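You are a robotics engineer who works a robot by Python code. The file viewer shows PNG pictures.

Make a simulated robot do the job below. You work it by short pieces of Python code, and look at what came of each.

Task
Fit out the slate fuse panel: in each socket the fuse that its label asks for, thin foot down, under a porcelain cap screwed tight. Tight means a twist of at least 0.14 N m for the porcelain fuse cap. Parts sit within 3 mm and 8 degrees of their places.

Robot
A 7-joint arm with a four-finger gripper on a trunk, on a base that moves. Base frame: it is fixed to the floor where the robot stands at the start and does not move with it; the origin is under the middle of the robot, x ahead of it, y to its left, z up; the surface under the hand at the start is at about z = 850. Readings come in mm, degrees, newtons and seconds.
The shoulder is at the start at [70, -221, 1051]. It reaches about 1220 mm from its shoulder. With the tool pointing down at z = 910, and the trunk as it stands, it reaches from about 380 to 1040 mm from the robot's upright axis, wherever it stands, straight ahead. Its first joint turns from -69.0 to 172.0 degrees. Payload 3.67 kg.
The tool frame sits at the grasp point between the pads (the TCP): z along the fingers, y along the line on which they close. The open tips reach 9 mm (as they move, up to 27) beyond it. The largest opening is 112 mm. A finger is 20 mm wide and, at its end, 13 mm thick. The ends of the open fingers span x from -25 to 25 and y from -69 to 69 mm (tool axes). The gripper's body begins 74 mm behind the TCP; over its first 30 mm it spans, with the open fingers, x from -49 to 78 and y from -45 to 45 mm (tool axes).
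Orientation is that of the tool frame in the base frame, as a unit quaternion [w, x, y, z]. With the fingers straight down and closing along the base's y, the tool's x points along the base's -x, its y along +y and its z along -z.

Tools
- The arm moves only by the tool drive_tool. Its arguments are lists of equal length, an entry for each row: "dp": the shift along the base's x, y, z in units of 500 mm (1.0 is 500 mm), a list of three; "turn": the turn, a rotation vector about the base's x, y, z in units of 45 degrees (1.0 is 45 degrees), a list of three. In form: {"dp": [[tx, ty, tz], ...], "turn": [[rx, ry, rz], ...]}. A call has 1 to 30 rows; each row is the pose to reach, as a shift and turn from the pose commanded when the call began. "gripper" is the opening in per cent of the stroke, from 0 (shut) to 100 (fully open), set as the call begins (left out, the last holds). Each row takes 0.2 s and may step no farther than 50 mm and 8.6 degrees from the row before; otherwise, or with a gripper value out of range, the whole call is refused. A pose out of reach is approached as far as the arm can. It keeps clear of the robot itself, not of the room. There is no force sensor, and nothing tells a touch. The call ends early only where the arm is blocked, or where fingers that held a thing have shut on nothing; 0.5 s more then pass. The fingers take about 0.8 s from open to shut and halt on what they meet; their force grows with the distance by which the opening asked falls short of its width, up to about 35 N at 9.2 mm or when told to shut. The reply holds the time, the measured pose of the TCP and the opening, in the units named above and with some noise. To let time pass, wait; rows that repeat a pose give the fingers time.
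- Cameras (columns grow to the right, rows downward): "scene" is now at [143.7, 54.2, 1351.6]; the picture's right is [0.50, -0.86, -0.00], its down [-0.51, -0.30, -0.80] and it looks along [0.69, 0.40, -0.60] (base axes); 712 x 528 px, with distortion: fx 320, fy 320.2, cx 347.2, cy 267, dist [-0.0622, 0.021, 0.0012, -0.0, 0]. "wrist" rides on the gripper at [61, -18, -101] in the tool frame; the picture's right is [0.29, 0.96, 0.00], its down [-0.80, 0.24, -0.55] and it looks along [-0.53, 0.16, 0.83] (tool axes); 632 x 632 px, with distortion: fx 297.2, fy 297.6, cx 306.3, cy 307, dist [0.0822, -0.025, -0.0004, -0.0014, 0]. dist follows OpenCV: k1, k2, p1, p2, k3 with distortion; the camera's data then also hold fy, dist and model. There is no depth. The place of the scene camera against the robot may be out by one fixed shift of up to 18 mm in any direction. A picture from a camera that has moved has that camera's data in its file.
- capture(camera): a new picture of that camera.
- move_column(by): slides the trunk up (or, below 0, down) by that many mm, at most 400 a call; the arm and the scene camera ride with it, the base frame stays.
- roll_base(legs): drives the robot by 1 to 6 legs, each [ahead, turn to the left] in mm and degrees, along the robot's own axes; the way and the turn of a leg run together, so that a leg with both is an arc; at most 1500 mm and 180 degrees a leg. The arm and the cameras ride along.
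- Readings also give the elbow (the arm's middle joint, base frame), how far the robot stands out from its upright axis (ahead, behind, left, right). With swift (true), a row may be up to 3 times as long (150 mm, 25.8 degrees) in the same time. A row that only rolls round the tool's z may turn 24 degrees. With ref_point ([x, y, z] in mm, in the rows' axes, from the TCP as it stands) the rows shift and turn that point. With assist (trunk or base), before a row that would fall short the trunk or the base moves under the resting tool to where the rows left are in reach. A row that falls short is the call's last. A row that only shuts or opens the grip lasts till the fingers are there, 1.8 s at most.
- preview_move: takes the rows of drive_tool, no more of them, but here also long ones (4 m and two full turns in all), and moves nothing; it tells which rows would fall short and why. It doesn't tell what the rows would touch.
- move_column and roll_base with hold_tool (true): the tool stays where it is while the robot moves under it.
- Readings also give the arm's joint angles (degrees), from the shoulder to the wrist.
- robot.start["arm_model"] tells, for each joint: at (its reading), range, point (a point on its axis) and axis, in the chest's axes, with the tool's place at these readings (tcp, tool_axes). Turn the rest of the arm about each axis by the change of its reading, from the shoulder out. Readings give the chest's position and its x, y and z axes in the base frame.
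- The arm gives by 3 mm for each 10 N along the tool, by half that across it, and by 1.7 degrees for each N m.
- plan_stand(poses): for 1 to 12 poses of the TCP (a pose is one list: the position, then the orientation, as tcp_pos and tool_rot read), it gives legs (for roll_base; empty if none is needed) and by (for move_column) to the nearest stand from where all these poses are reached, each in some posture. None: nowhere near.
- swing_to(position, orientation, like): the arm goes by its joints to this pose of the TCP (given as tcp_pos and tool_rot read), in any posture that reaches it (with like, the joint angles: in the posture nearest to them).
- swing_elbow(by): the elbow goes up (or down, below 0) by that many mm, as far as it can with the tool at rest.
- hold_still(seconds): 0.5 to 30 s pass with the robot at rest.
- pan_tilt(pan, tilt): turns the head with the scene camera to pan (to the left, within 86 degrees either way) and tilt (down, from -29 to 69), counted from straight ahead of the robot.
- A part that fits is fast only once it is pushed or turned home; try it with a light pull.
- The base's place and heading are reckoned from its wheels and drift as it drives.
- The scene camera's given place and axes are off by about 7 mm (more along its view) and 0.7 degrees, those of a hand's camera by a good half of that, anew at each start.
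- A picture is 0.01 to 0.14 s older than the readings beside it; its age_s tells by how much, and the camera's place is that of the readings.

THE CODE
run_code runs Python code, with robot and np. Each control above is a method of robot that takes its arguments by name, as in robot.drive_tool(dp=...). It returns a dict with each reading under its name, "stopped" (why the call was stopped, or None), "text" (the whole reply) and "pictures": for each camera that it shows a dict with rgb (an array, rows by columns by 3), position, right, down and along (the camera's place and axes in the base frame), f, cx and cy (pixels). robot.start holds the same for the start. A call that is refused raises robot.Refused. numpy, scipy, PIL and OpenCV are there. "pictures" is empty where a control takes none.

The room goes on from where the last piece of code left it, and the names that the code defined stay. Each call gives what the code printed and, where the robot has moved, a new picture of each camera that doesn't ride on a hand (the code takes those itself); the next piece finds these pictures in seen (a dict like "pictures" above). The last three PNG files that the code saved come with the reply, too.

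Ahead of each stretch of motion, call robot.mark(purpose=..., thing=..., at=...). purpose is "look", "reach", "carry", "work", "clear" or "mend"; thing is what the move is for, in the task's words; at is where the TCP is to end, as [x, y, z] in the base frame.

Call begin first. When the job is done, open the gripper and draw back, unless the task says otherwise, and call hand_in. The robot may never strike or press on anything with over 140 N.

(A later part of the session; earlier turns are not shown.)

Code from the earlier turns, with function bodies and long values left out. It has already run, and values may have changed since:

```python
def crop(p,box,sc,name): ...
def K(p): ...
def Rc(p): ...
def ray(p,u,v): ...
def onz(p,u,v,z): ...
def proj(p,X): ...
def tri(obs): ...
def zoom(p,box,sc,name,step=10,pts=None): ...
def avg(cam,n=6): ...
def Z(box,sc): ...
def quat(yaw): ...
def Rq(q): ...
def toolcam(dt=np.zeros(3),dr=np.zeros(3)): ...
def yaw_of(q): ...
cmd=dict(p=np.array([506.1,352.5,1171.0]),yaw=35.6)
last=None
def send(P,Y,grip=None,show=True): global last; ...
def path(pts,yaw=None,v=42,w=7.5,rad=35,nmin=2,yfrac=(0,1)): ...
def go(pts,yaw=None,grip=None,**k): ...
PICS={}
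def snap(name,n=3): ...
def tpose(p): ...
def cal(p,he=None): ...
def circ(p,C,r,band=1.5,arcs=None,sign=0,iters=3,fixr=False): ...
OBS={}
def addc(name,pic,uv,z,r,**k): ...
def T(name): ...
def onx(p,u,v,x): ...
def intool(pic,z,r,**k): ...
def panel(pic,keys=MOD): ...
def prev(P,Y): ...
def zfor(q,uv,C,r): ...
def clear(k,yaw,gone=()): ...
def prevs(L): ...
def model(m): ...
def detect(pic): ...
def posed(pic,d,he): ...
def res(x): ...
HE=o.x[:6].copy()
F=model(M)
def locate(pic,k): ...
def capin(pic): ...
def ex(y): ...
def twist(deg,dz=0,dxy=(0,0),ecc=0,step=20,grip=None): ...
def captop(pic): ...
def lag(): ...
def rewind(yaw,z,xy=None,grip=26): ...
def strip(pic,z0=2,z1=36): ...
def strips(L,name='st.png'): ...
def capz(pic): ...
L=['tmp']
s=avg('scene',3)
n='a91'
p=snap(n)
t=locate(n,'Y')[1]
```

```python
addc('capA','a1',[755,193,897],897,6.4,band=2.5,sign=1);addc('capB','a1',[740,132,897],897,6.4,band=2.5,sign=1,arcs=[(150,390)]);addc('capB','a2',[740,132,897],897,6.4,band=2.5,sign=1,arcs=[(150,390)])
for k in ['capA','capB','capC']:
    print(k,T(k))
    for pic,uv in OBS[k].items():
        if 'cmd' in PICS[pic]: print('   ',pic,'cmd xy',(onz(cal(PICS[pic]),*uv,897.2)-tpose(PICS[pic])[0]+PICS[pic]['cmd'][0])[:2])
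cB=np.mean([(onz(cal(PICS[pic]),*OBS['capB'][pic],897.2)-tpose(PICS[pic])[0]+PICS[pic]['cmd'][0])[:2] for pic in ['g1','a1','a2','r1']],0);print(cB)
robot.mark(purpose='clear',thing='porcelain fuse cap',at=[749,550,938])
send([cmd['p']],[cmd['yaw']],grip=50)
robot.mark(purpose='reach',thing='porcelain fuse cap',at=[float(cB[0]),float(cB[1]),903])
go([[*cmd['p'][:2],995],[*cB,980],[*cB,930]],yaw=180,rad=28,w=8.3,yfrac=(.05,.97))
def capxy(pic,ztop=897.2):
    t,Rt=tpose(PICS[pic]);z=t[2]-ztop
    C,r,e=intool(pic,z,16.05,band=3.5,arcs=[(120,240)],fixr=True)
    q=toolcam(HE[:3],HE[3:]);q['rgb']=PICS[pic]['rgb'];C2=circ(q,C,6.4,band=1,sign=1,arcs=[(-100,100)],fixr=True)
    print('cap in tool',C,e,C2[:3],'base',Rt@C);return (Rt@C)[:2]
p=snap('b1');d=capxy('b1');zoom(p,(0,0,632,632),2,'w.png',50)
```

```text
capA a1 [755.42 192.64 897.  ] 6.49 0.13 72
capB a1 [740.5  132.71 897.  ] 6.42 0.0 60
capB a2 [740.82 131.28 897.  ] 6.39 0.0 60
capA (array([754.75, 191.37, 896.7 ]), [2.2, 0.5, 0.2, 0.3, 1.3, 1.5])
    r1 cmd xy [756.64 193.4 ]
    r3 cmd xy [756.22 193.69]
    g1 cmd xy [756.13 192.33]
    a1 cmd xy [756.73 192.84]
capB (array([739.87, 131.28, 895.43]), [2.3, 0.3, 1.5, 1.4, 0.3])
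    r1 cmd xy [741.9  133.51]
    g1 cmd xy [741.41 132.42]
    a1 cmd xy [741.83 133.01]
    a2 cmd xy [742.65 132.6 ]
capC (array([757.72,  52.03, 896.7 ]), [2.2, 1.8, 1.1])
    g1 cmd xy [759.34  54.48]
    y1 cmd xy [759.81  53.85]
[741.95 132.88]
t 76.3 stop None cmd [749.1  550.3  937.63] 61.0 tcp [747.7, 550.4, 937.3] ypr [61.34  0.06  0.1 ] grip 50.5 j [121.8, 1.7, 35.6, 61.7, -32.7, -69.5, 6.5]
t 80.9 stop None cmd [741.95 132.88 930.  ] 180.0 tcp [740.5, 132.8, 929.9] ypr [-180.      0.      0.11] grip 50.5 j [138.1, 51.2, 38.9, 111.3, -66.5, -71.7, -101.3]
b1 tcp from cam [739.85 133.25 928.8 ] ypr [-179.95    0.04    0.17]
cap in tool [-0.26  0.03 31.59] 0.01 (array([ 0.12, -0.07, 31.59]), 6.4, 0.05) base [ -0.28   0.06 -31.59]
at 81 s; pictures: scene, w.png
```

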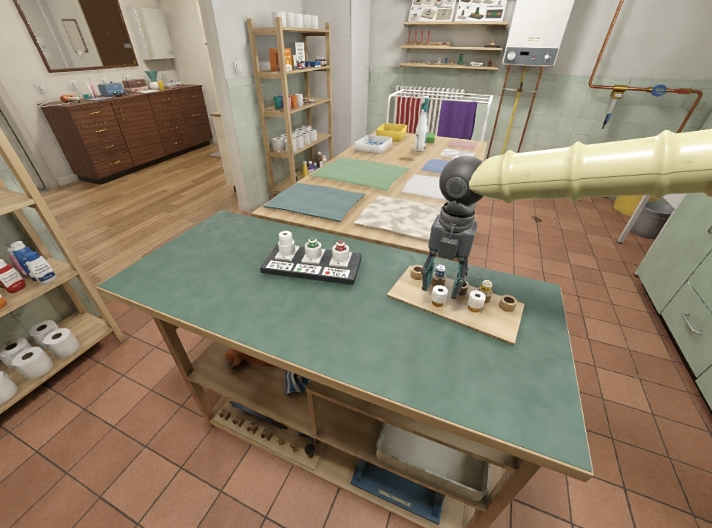

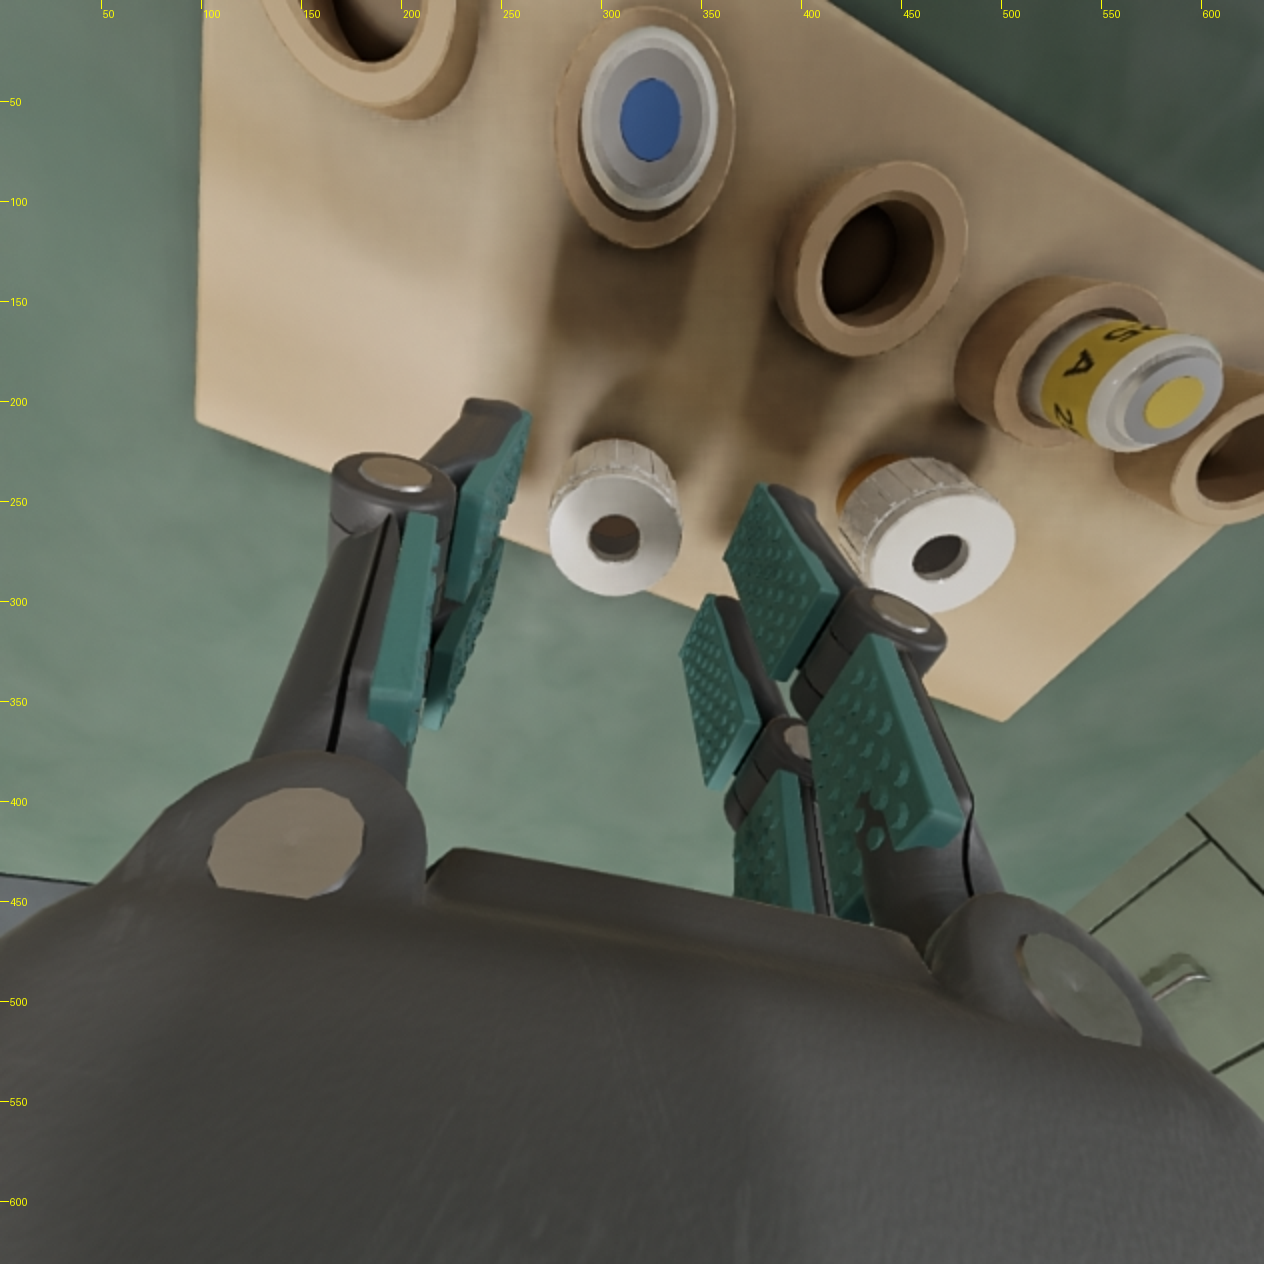

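```python
addc('capC','b1',[757.7,53,897],897,6.4,band=2.5,sign=1)
go([[*cB,903.5]],v=18)
send([cmd['p']],[180],grip=26)
p=snap('b2');capxy('b2');print(capz('b2'));addc('capC','b2',[757.7,53,897],897,6.4,band=2.5,sign=1)
zoom(p,(200,150,440,400),4,'w.png',50)
G=F['sG'][:2]+[2.1,1.5]
for y in [240,248,255]:
    print(y,prevs([[*cB,995,180],[*G,995,y],[*G,948,y]]+[[*G,945,a] for a in [180,120,60,0,-60,-100,-120,-125,-130,-135]]))
```

```text
capC b1 [757.89  55.42 897.  ] 6.29 0.02 72
t 81.9 stop None cmd [741.95 132.88 903.5 ] 180.0 tcp [739.8, 132.3, 904.1] ypr [-180.    0.   -0.] grip 50.5 j [135.9, 51.5, 38.8, 111.8, -68.5, -69.9, -100.4]
t 83.0 stop None cmd [741.95 132.88 903.5 ] 180.0 tcp [740.3, 133.1, 903.6] ypr [-180.      0.      0.11] grip 31.9 j [136.0, 51.6, 38.7, 111.8, -68.5, -69.9, -100.4]
b2 tcp from cam [740.68 131.69 904.53] ypr [179.98   0.18   0.21]
cap in tool [-1.44  0.07  7.33] 0.01 (array([-0.9 , -0.1 ,  7.33]), 6.4, 0.11) base [-1.46 -0.05 -7.32]
5.536943476954008
capC b2 [758.08  52.97 897.  ] 6.44 0.0 72
240 every row is in reach
248 every row is in reach
255 every row is in reach
at 83 s; pictures: scene, w.png
```

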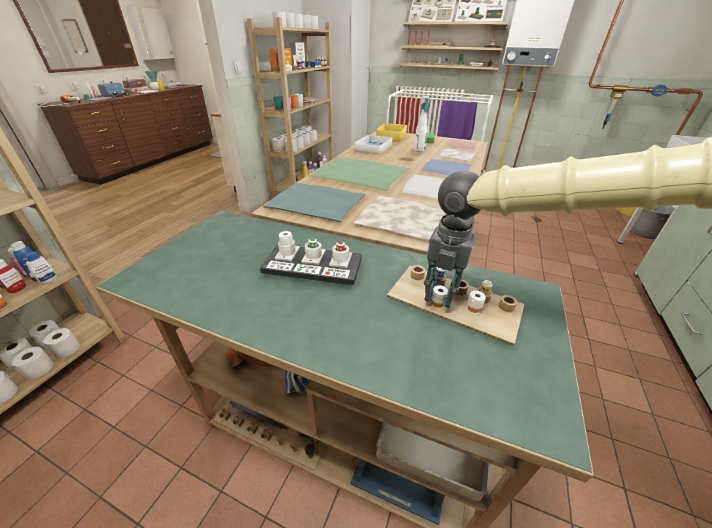

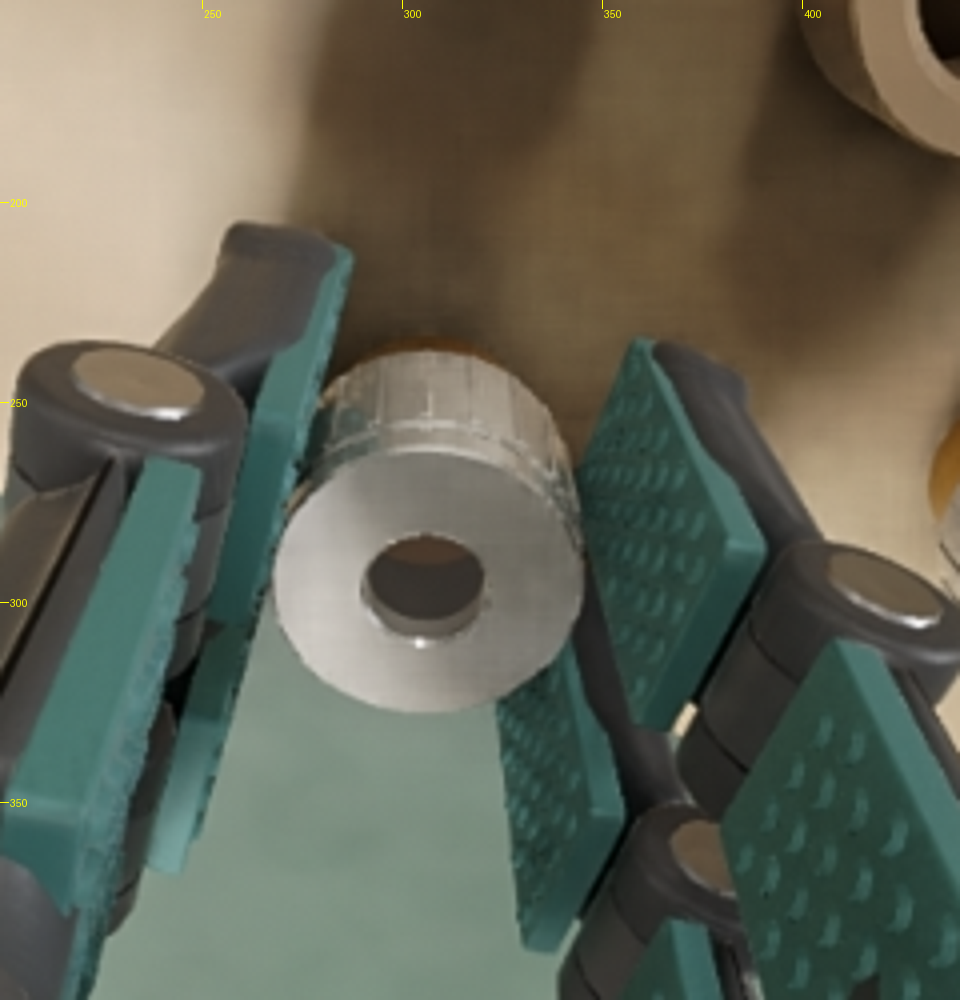

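```python
robot.mark(purpose='carry',thing='porcelain fuse cap',at=[float(G[0]),float(G[1]),947])
go([[*cB,1000],[*G,1000],[*G,982]],yaw=247,rad=35,w=8.3,yfrac=(.06,.98))
p=snap('b3');q,t=locate('b3','G');print(capz('b3'),last['elbow']);zoom(p,(0,0,632,632),2,'w.png',50)
```

```text
t 86.4 stop None cmd [767.34 477.63 982.  ] 247.0 tcp [765.2, 477.3, 982.8] ypr [-113.16    0.03   -0.16] grip 31.9 j [116.7, 18.4, 60.0, 70.1, -58.9, -81.0, -168.8]
b3 tcp from cam [765.53 477.72 981.54] ypr [-113.24    0.02   -0.3 ]
   b3 5 pts: tcp [765.92 476.01 981.68] minus cmd [-1.42 -1.61 -0.32] to socket [-0.68  0.11] ang [-0.26  0.   -0.32]
3.908229549688201 [636.0, 16.6, 1261.4]
at 86 s; pictures: scene, w.png
```

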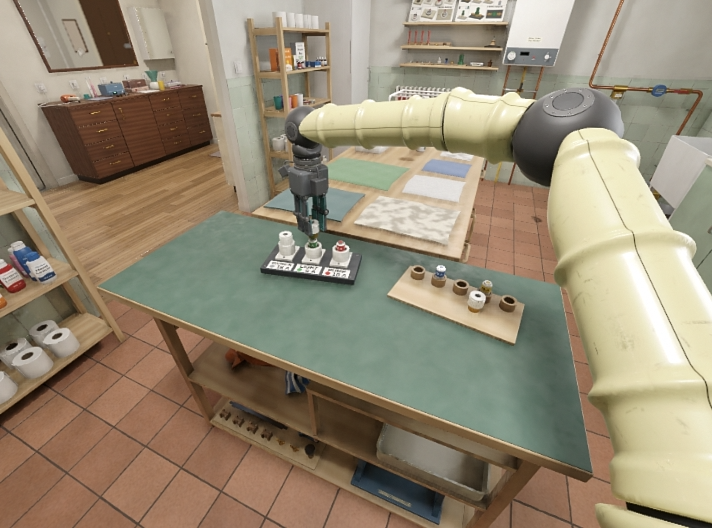

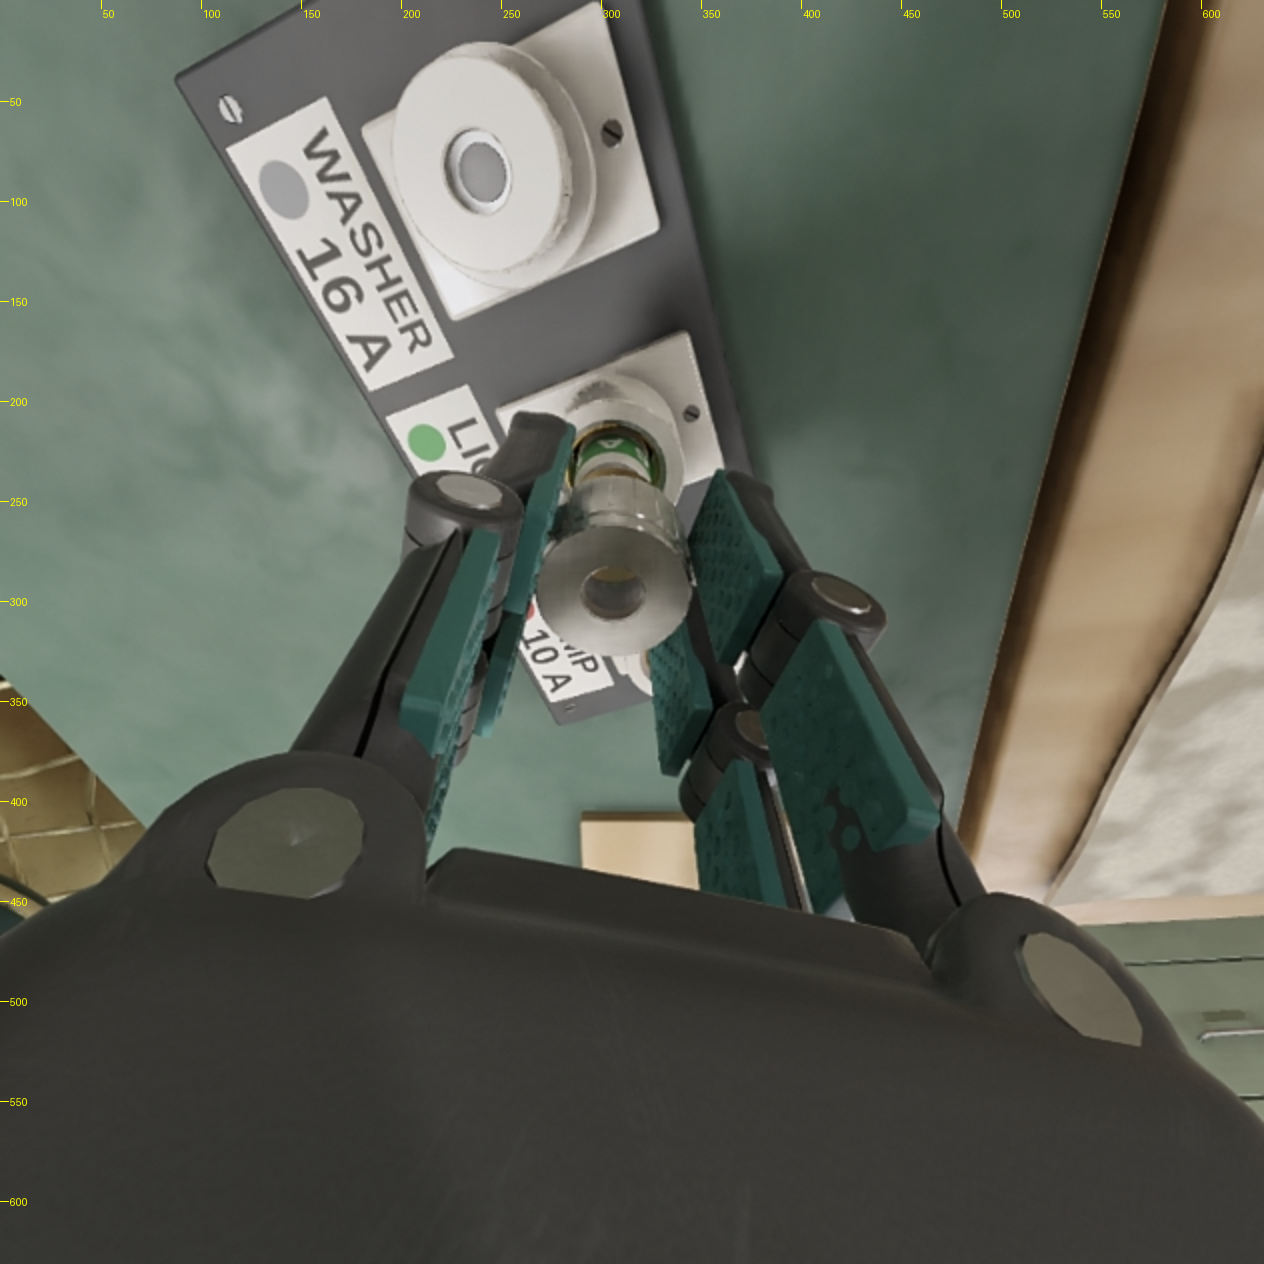

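```python
go([[G[0]-.4,G[1]+.1,946.3]],v=12)
p=snap('b4');q,t=locate('b4','G');print(capz('b4'),t[2]-capz('b4'));zoom(p,(255,195,365,335),7,'b.png')
assert t[2]-cmd['p'][2]<4.5
robot.mark(purpose='work',thing='porcelain fuse cap',at=[float(G[0]),float(G[1]),938])
twist(374,dz=-3.6,dxy=G-cmd['p'][:2],step=22.1)
p=snap('b5');q,t=locate('b5','G');print(capz('b5'),t[2]-capz('b5'),lag());zoom(p,(255,195,365,335),7,'w.png');strips(['b3','b4','b5'])
```

```text
t 87.6 stop None cmd [766.94 477.73 946.3 ] 247.0 tcp [765.8, 477.6, 950.1] ypr [-113.26   -0.16   -0.03] grip 31.9 j [115.4, 18.5, 58.8, 71.3, -59.6, -78.3, -168.2]
b4 tcp from cam [764.79 478.19 949.97] ypr [-113.2    -0.1    -0.08]
   b4 7 pts: tcp [765.38 476.4  949.6 ] minus cmd [-1.56 -1.32  3.3 ] to socket [-0.14 -0.28] ang [-0.24 -0.1  -0.05]
5.288119039300469 944.3096685957596
t 91.5 stop None cmd [767.34 477.63 942.7 ] -127.0 tcp [765.6, 476.8, 945.2] ypr [-126.77    0.1     0.2 ] grip 31.9 j [132.6, -17.2, -5.8, 71.4, 18.3, -62.1, 162.4]
b5 tcp from cam [765.04 477.35 945.13] ypr [-126.82    0.24    0.16]
   b5 5 pts: tcp [765.66 476.3  945.25] minus cmd [-1.68 -1.33  2.55] to socket [-0.42 -0.17] ang [0.32 0.22 0.14]
4.707304180492201 940.5410832896107 0.23241564625760702
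at 91 s; pictures: scene, b.png, w.png, st.png
```

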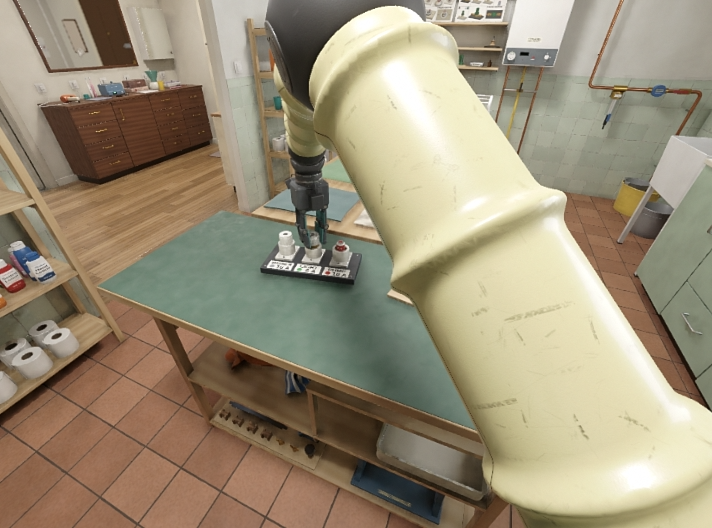

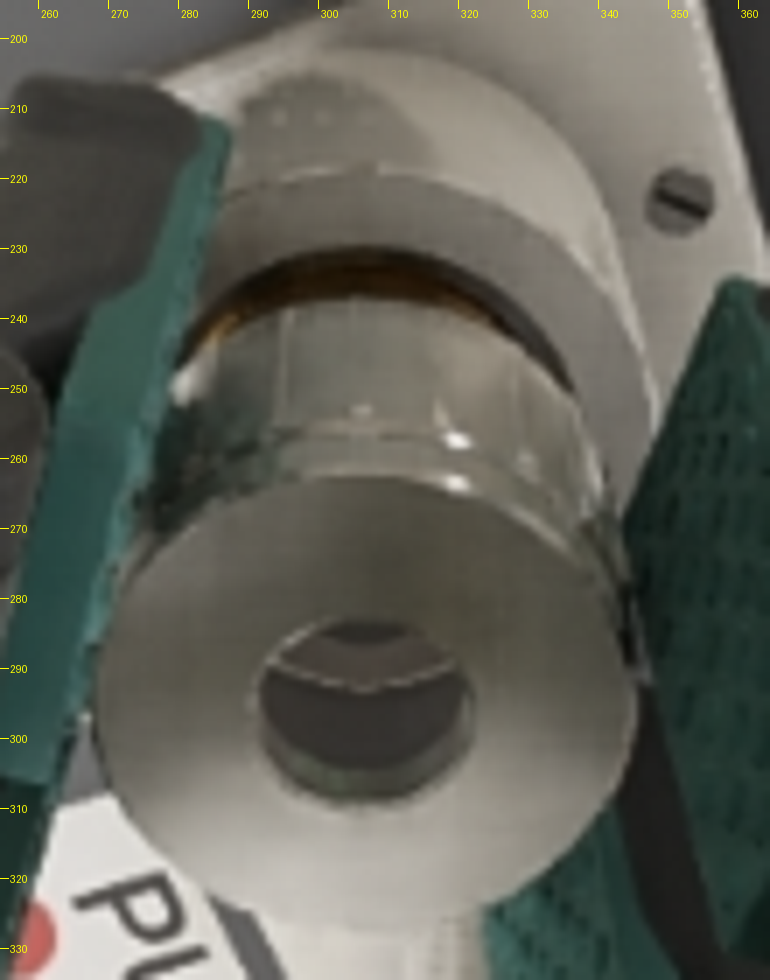

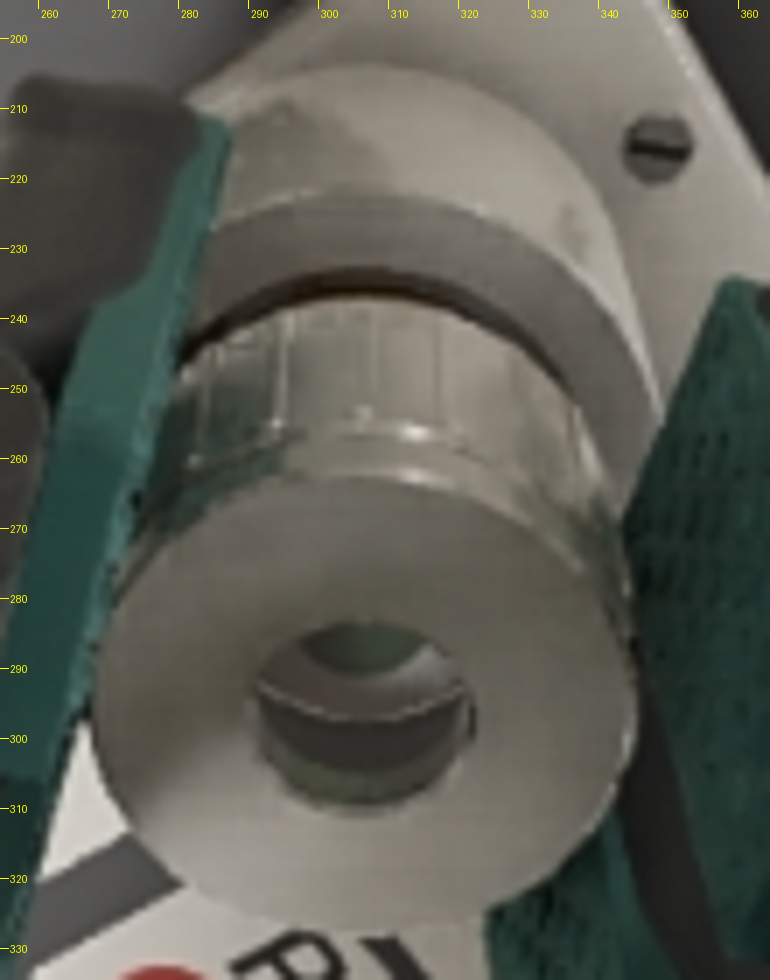

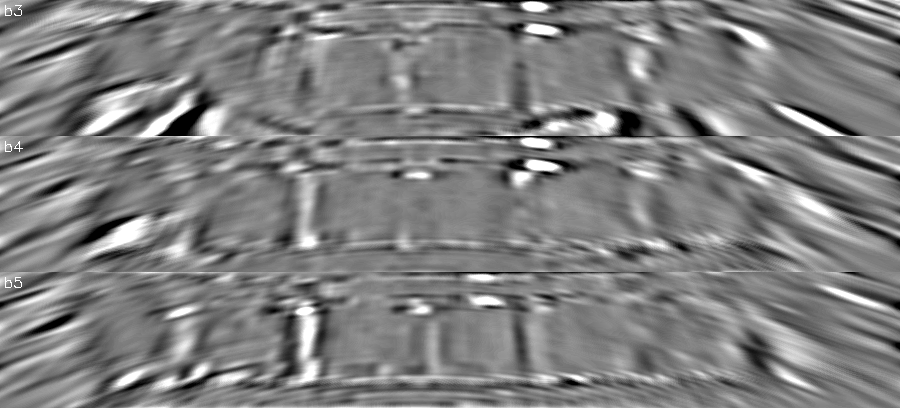

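```python
rewind(247,945.8,G)
twist(380,dz=-3.9,step=22.5)
p=snap('b6');q,t=locate('b6','G');print(capz('b6'),t[2]-capz('b6'),lag())
assert last['stopped'] is None and lag()<.5
rewind(247,942.2,G,grip=24)
PICS['b7']=PICS['tmp']
def finish(deg,dz):
    steps=[22.]*int((deg-45)//22);rest=deg-sum(steps);k=int(np.ceil(rest/12));steps+=[rest/k]*k
    s=np.cumsum(steps);return send([cmd['p']+[0,0,dz*a/deg] for a in s],cmd['yaw']-s)
finish(380,-3.7)
p=snap('b8');q,t=locate('b8','G');print(capz('b8'),t[2]-capz('b8'),'lag',lag());zoom(p,(255,195,365,335),7,'w.png');strips(['b6','b7','b8'])
s=avg('scene',3);zoom(s,(250,200,370,290),9,'a.png')
```

```text
t 92.4 stop None cmd [767.34 477.63 942.7 ] -127.0 tcp [765.6, 478.3, 941.9] ypr [-126.92    0.1    -0.05] grip 46.4 j [132.6, -17.4, -5.9, 71.6, 18.3, -61.9, 162.6]
t 96.2 stop None cmd [767.34 477.63 945.8 ] 247.0 tcp [766.0, 478.9, 947.0] ypr [-112.75    0.     -0.  ] grip 46.4 j [113.9, 19.2, 61.4, 71.3, -61.8, -79.6, -167.9]
tmp tcp from cam [765.29 478.32 945.44] ypr [-112.68    0.06   -0.03]
   cap top in tool [-2.02  0.09  8.07] raw [-1.98  0.08  8.  ] 16.42 0.13
t 97.2 stop None cmd [767.34 477.63 945.8 ] 247.0 tcp [766.1, 478.9, 946.8] ypr [-112.75    0.16    0.03] grip 31.7 j [113.9, 19.2, 61.4, 71.3, -61.7, -79.6, -168.0]
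t 101.1 stop None cmd [767.34 477.63 941.9 ] -133.0 tcp [764.8, 477.7, 940.8] ypr [-133.23    0.2     0.16] grip 31.7 j [132.5, -16.7, -4.9, 71.5, 17.3, -61.7, 169.5]
b6 tcp from cam [764.87 477.78 941.97] ypr [-133.29    0.29    0.18]
   b6 3 pts: tcp [765.64 476.26 941.61] minus cmd [-1.7  -1.36 -0.29] to socket [-0.4  -0.14] ang [-0.24  0.27  0.15]
5.040127822821958 936.5701818939208 -0.22699780845579198
t 101.6 stop None cmd [767.34 477.63 941.9 ] -133.0 tcp [765.1, 477.8, 940.6] ypr [-132.72    0.2     0.16] grip 45.6 j [132.5, -16.6, -4.9, 71.5, 17.1, -61.7, 169.1]
t 105.7 stop None cmd [767.34 477.63 942.2 ] 247.0 tcp [765.3, 477.7, 940.9] ypr [-112.75   -0.25    0.03] grip 45.6 j [113.3, 19.5, 62.1, 71.6, -62.8, -79.6, -167.5]
tmp tcp from cam [765.67 476.92 941.29] ypr [-112.91   -0.07    0.01]
   cap top in tool [-1.77 -0.41  7.74] raw [-1.92 -0.37  8.  ] 16.47 0.2
t 106.2 stop None cmd [767.34 477.63 942.2 ] 247.0 tcp [766.0, 478.7, 942.5] ypr [-112.68   -0.1     0.06] grip 31.9 j [113.3, 19.5, 62.2, 71.6, -62.7, -79.7, -167.6]
t 110.8 stop None cmd [767.34 477.63 938.5 ] -133.0 tcp [765.9, 477.2, 939.9] ypr [-132.61    0.2     0.16] grip 31.1 j [132.4, -16.7, -4.9, 71.8, 17.2, -61.3, 169.0]
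b8 tcp from cam [765.43 477.85 939.4 ] ypr [-132.72    0.12    0.16]
   b8 5 pts: tcp [765.23 475.9  939.01] minus cmd [-2.11 -1.73  0.51] to socket [0.01 0.23] ang [0.4  0.14 0.17]
6.592584327984483 932.4187952067358 lag 0.3896605992038076
at 111 s; pictures: scene, w.png, st.png, a.png
```

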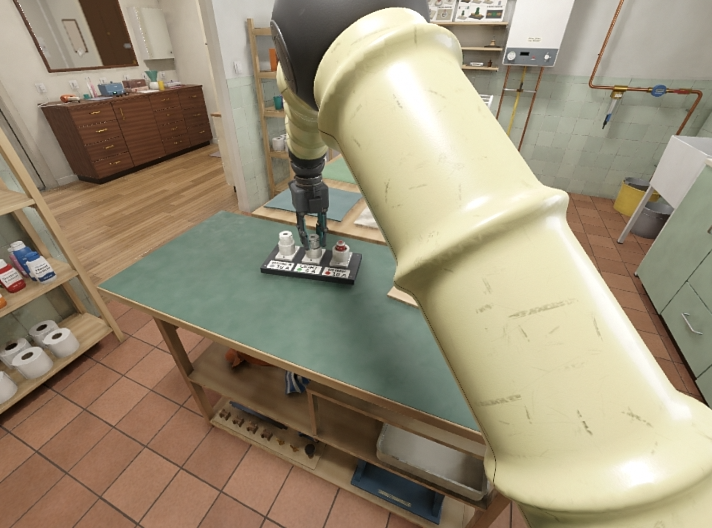

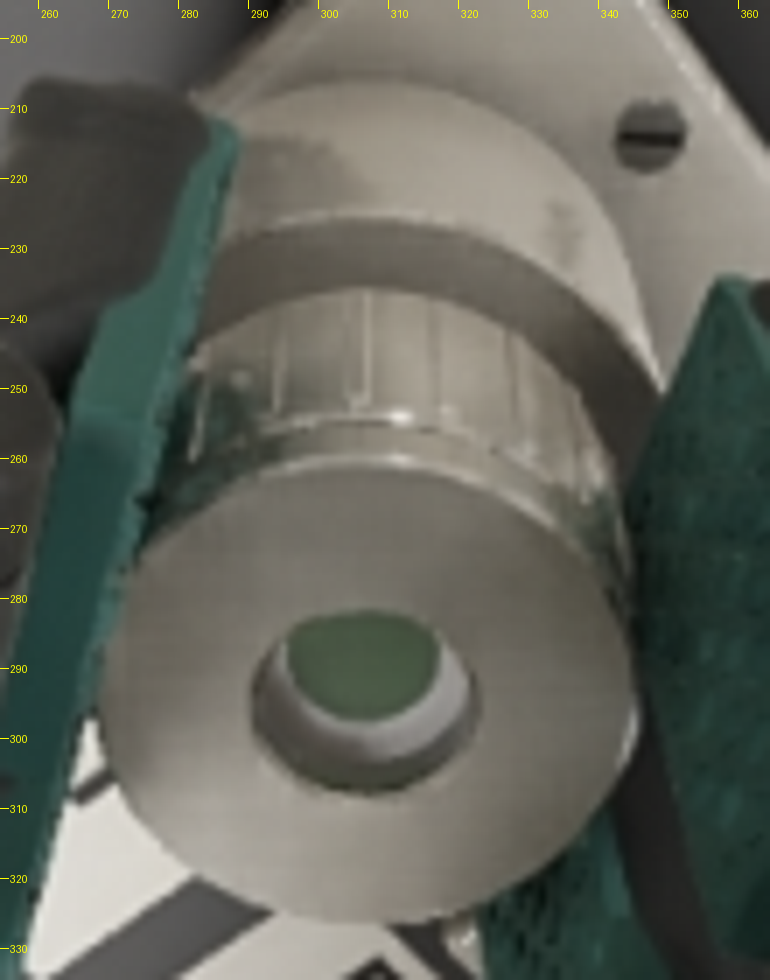

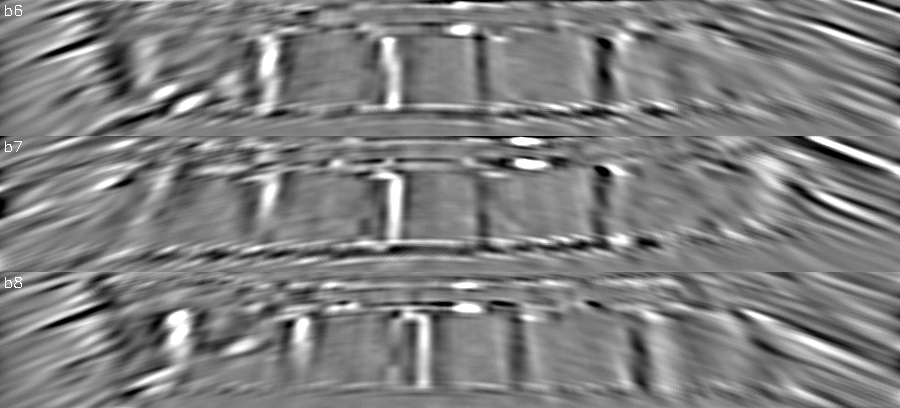

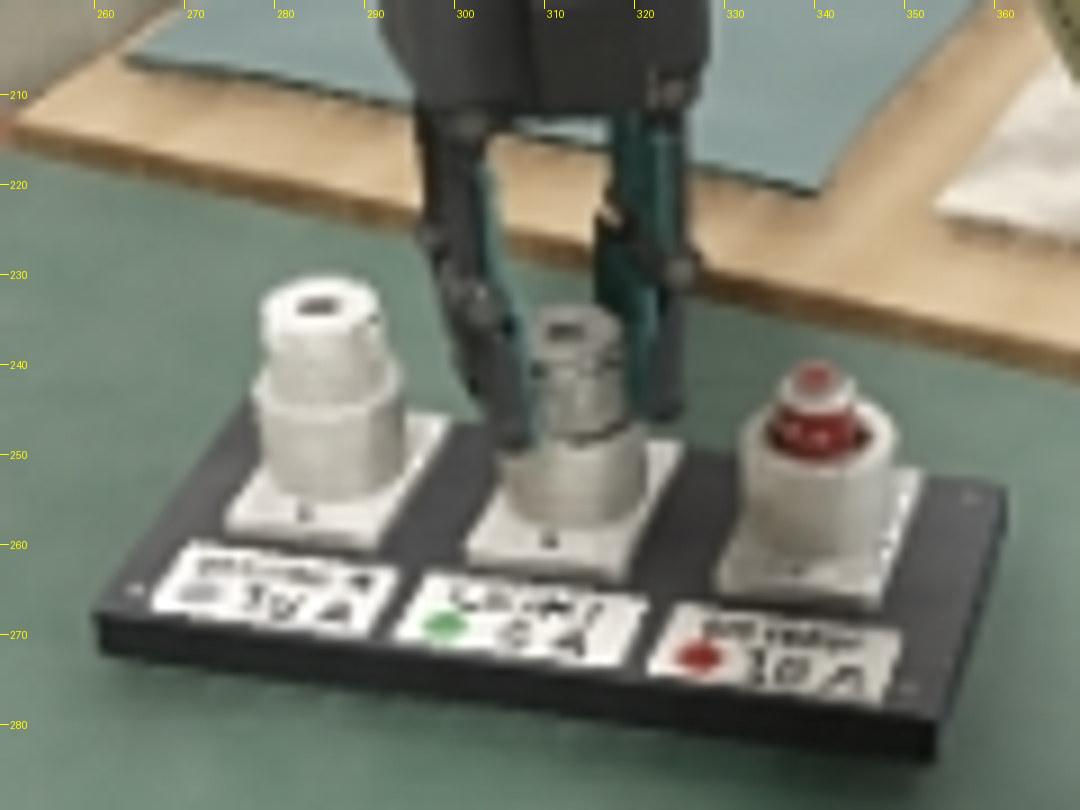

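```python
ok=[a for a in [-136,-138,-140,-142] if 'every row' in prevs([[*cmd['p'],a]])];print(ok)
if ok and ok[-1]<=-138:
    twist(cmd['yaw']-max(ok[-1],-140),step=4)
    p=snap('b9');q,t=locate('b9','G');print(capz('b9'),t[2]-capz('b9'),'lag',lag());strips(['b8','b9'])
```

```text
[-136, -138]
t 111.6 stop None cmd [767.34 477.63 938.5 ] -138.0 tcp [766.0, 477.3, 939.9] ypr [-136.21    0.09    0.21] grip 31.9 j [132.4, -17.2, -5.7, 71.7, 18.2, -61.5, 171.9]
b9 tcp from cam [763.62 476.72 939.45] ypr [-136.31    0.17    0.16]
   b9 3 pts: tcp [765.36 475.98 939.06] minus cmd [-1.98 -1.65  0.56] to socket [-0.12  0.15] ang [1.89 0.16 0.15]
6.475835313392366 932.5877544586995 lag 1.7941426009705594
at 112 s; pictures: scene, st.png
```

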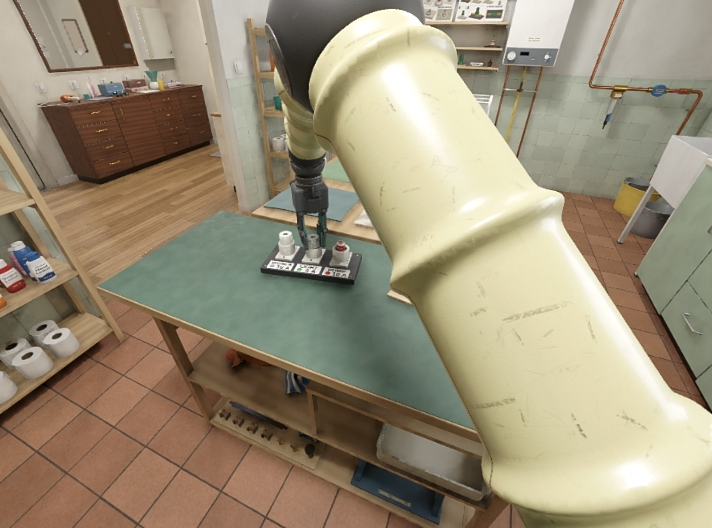

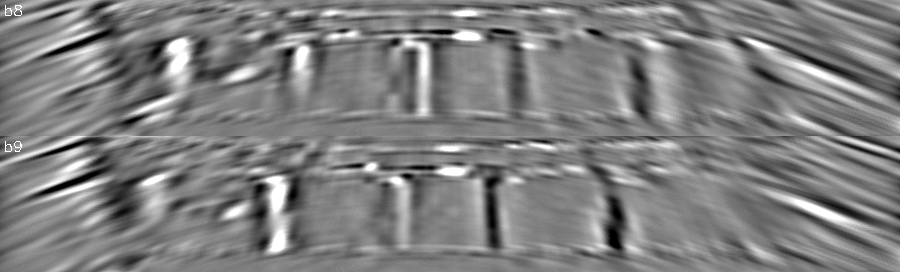

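```python
cs=[(onz(cal(PICS[pic]),*OBS['capC'][pic],897.2)-tpose(PICS[pic])[0]+PICS[pic]['cmd'][0])[:2] for pic in ['g1','y1','b1','b2']];print(cs);cC=np.mean(cs,0)
robot.mark(purpose='clear',thing='porcelain fuse cap',at=[767,477,939])
send([cmd['p']],[cmd['yaw']],grip=49)
robot.mark(purpose='reach',thing='porcelain fuse cap',at=[float(cC[0]),float(cC[1]),905])
P,Y=path([[*cmd['p'][:2],1000],[*cC,985],[*cC,940]],yaw=173,rad=28,w=22,yfrac=(.06,.95))
t=prev(P,Y);print(len(P),t);assert 'every row' in t
send(P,Y)
p=snap('c1');d=capxy('c1');zoom(p,(0,0,632,632),2,'w.png',50);print(last['elbow'])
```

```text
[array([759.34,  54.48]), array([759.81,  53.85]), array([760.06,  55.21]), array([759.43,  54.35])]
t 112.2 stop None cmd [767.34 477.63 938.5 ] -138.0 tcp [766.3, 477.3, 939.6] ypr [-137.18    0.15    0.06] grip 48.6 j [132.3, -17.3, -5.9, 71.7, 18.4, -61.6, 172.7]
22 would fall short: row 3 (row 3: the arm would meet the robot's body; short by 10.0 mm and 0.0 degrees; another posture of the arm reaches the last pose; with assist the robot looks for a place from which the rows are in reach)
Traceback (most recent call last):
  File "code44", line 7, in <module>
    t=prev(P,Y);print(len(P),t);assert 'every row' in t
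                                       ^^^^^^^^^^^^^^^^
AssertionError
at 112 s; pictures: scene
```

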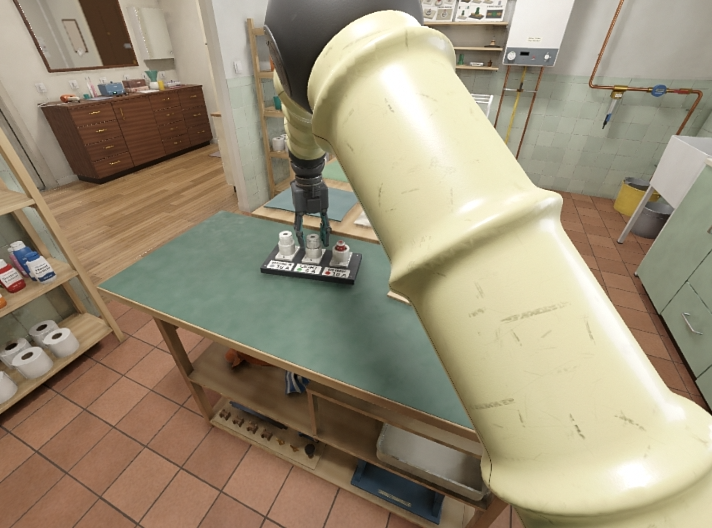

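```python
P,Y=path([[*cmd['p'][:2],995],[*cC,985],[*cC,940]],rad=28)
n=len(P);Y=cmd['yaw']+(173-cmd['yaw'])*np.minimum(1,np.arange(1,n+1)/(n-1))
t=prev(P,Y);print(len(P),t);assert 'every row' in t
send(P,Y)
p=snap('c1');d=capxy('c1');zoom(p,(0,0,632,632),2,'w.png',50);print(last['elbow'])
```

```text
17 every row is in reach
Traceback (most recent call last):
  File "code45", line 5, in <module>
    send(P,Y)
    ~~~~^^^^^
  File "code9", line 13, in send
    r=robot.drive_tool(**kw); last=r
Refused: row 1 steps farther than a row can; nothing moved
at 112 s; pictures: scene
```

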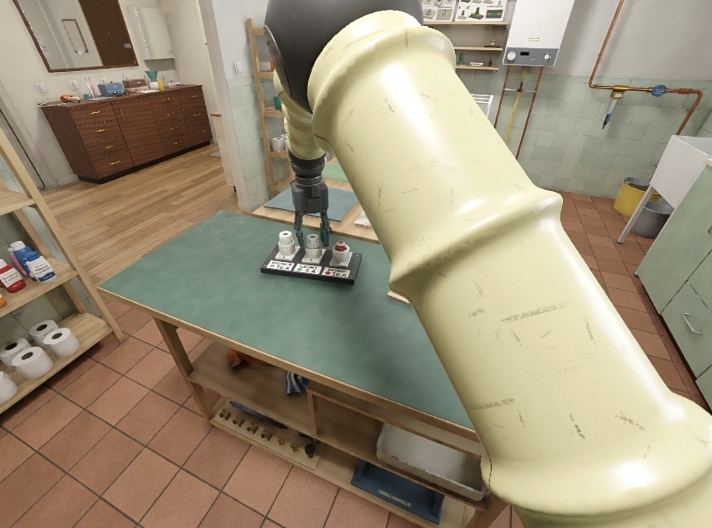

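```python
P,Y=path([[*cmd['p'][:2],995],[*cC,985],[*cC,940]],rad=28)
n=len(P);Y=cmd['yaw']+(-7-cmd['yaw'])*np.minimum(1,np.arange(1,n+1)/(n-1))
t=prev(P,Y);print(len(P),t);assert 'every row' in t
send(P,Y)
p=snap('c1');d=capxy('c1');zoom(p,(0,0,632,632),2,'w.png',50)
Rr=F['sR'][:2]+[1.9,1.5]
for y in [240,246]:
    print(y,prevs([[*cC,995,-7],[770,230,995,120],[*Rr,995,y],[*Rr,948,y]]+[[*Rr,942,a] for a in [180,120,60,0,-60,-100,-120,-130,-135,-140,-145]]))
```

```text
17 every row is in reach
t 116.1 stop None cmd [759.66  54.47 940.  ] -7.0 tcp [758.5, 54.9, 940.1] ypr [-6.07  0.   -0.  ] grip 48.6 j [157.6, 28.2, -0.2, 112.9, -35.8, -48.0, 55.6]
c1 tcp from cam [758.3   53.43 939.94] ypr [-6.17 -0.01  0.11]
cap in tool [-0.14 -0.25 42.73] 0.02 (array([ 0.49, -0.27, 42.73]), 6.4, 0.05) base [  0.12  -0.18 -42.73]
240 every row is in reach
246 every row is in reach
at 116 s; pictures: scene, w.png
```

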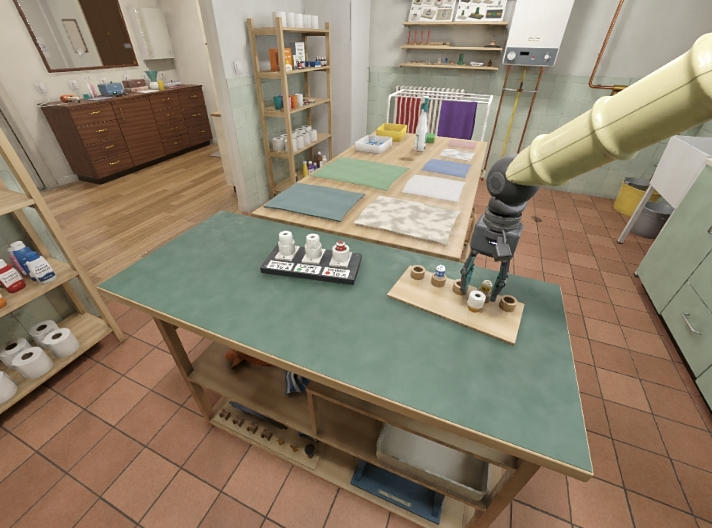

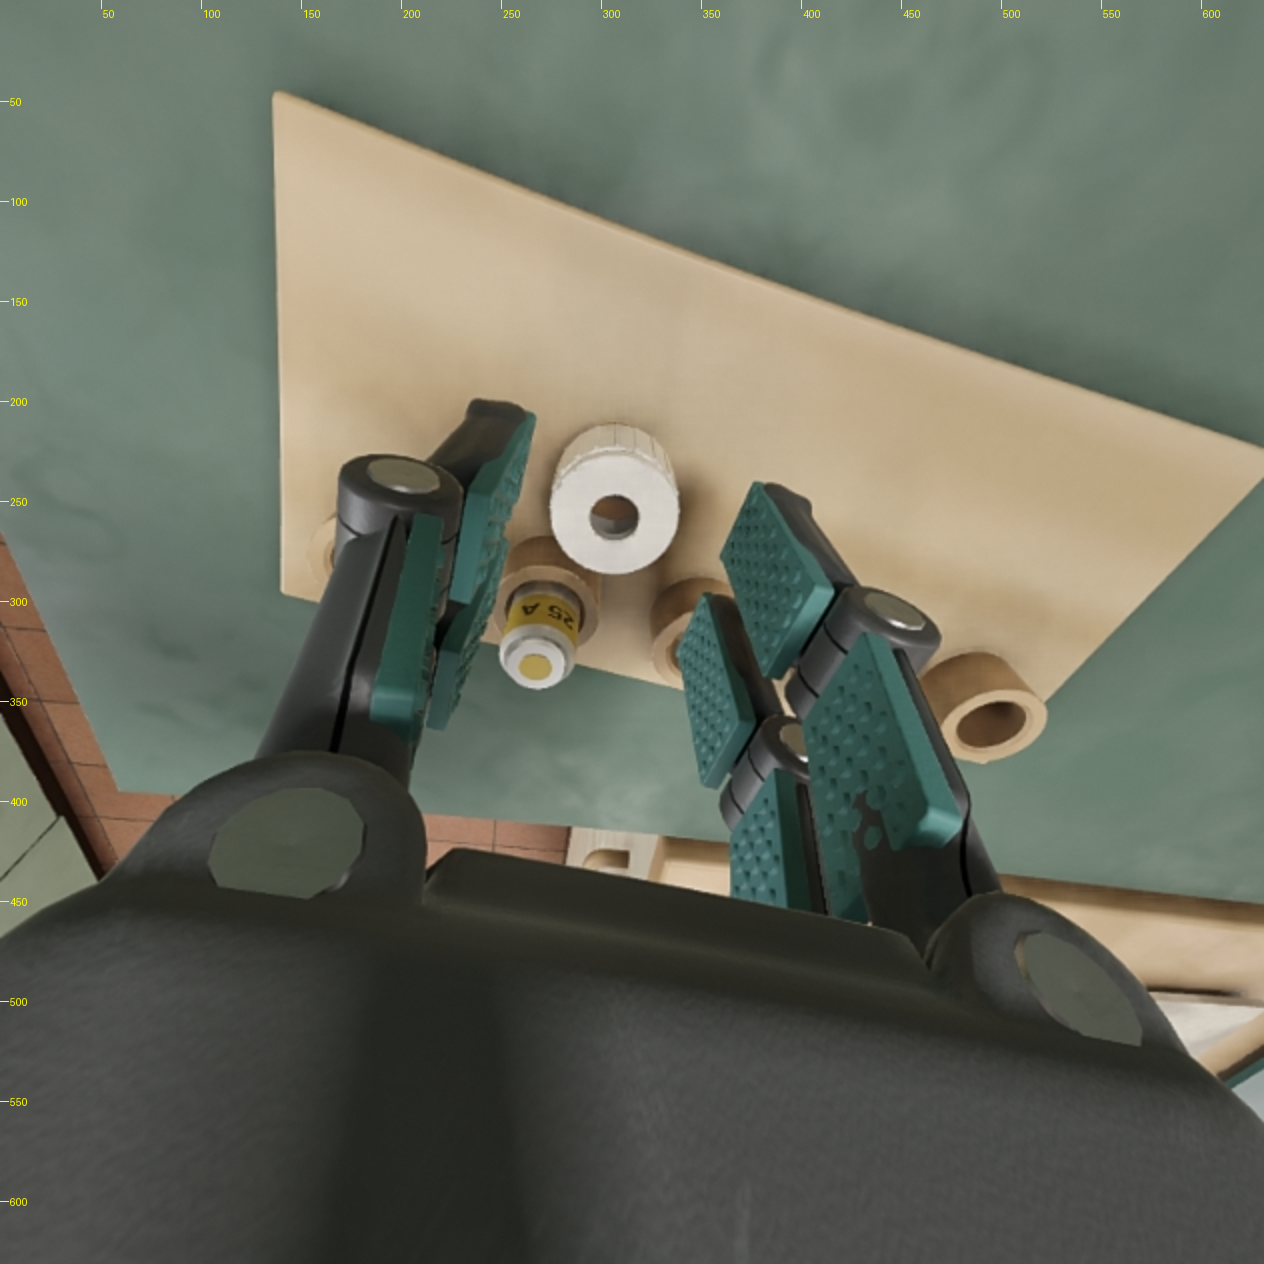

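```python
cmd['yaw']=-6.15
go([[cC[0],cC[1]-.2,905]],v=18)
send([cmd['p']],[cmd['yaw']],grip=26)
p=snap('c2');capxy('c2');print(capz('c2'));zoom(p,(200,150,440,400),3,'b.png',50)
assert 30<last['grip_width']<34
robot.mark(purpose='carry',thing='porcelain fuse cap',at=[float(Rr[0]),float(Rr[1]),948])
c=cmd['p'].copy();y0=cmd['yaw']
Pd,_=path([[*c[:2],1000],[*Rr,1000],[*Rr,984]],rad=35,nmin=30)
Pd=np.vstack([c,Pd]);S=np.r_[0,np.cumsum(np.linalg.norm(np.diff(Pd,axis=0),axis=1))]
vel=np.r_[.45,.9,np.ones(25),.8,.55,.3];s=np.cumsum(vel)/vel.sum()*S[-1]
P=np.array([np.interp(s,S,Pd[:,i]) for i in range(3)]).T;Y=y0+8.45*np.maximum(0,np.arange(1,31)-3)
print(P[:5]);t=prev(P,Y);print(t);assert 'every row' in t
send(P,Y)
p=snap('c3');q,t=locate('c3','R');print(capz('c3'));zoom(p,(0,0,632,632),2,'w.png',50)
```

```text
t 116.9 stop None cmd [759.66  54.27 905.  ] -6.2 tcp [759.2, 53.7, 903.9] ypr [-6.19  0.11  0.01] grip 48.6 j [154.7, 28.3, -0.7, 113.6, -37.2, -44.3, 56.6]
t 117.6 stop None cmd [759.66  54.27 905.  ] -6.2 tcp [758.7, 53.7, 903.9] ypr [-6.19  0.11  0.01] grip 31.6 j [154.7, 28.3, -0.7, 113.7, -37.2, -44.3, 56.6]
c2 tcp from cam [757.3   53.   903.98] ypr [-6.04  0.03  0.13]
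cap in tool [-0.01 -0.05  6.79] 0.01 (array([ 0.51, -0.  ,  6.79]), 6.4, 0.05) base [ 0.   -0.04 -6.79]
7.3051532136900335
[[759.66  54.27 912.12]
 [759.66  54.27 926.35]
 [759.66  54.27 942.17]
 [759.67  54.34 957.99]
 [759.78  55.81 973.6 ]]
every row is in reach
t 124.0 stop None cmd [785.46 405.01 984.  ] 222.0 tcp [784.9, 405.1, 983.3] ypr [-137.8    -0.13    0.3 ] grip 31.6 j [120.2, 25.8, 57.3, 78.3, -59.4, -79.1, -144.9]
c3 tcp from cam [782.33 404.73 983.53] ypr [-137.77    0.06    0.32]
   c3 3 pts: tcp [783.46 403.44 983.26] minus cmd [-2.   -1.57 -0.74] to socket [0.1  0.07] ang [0.28 0.04 0.29]
7.430107512627359
at 124 s; pictures: scene, b.png, w.png
```

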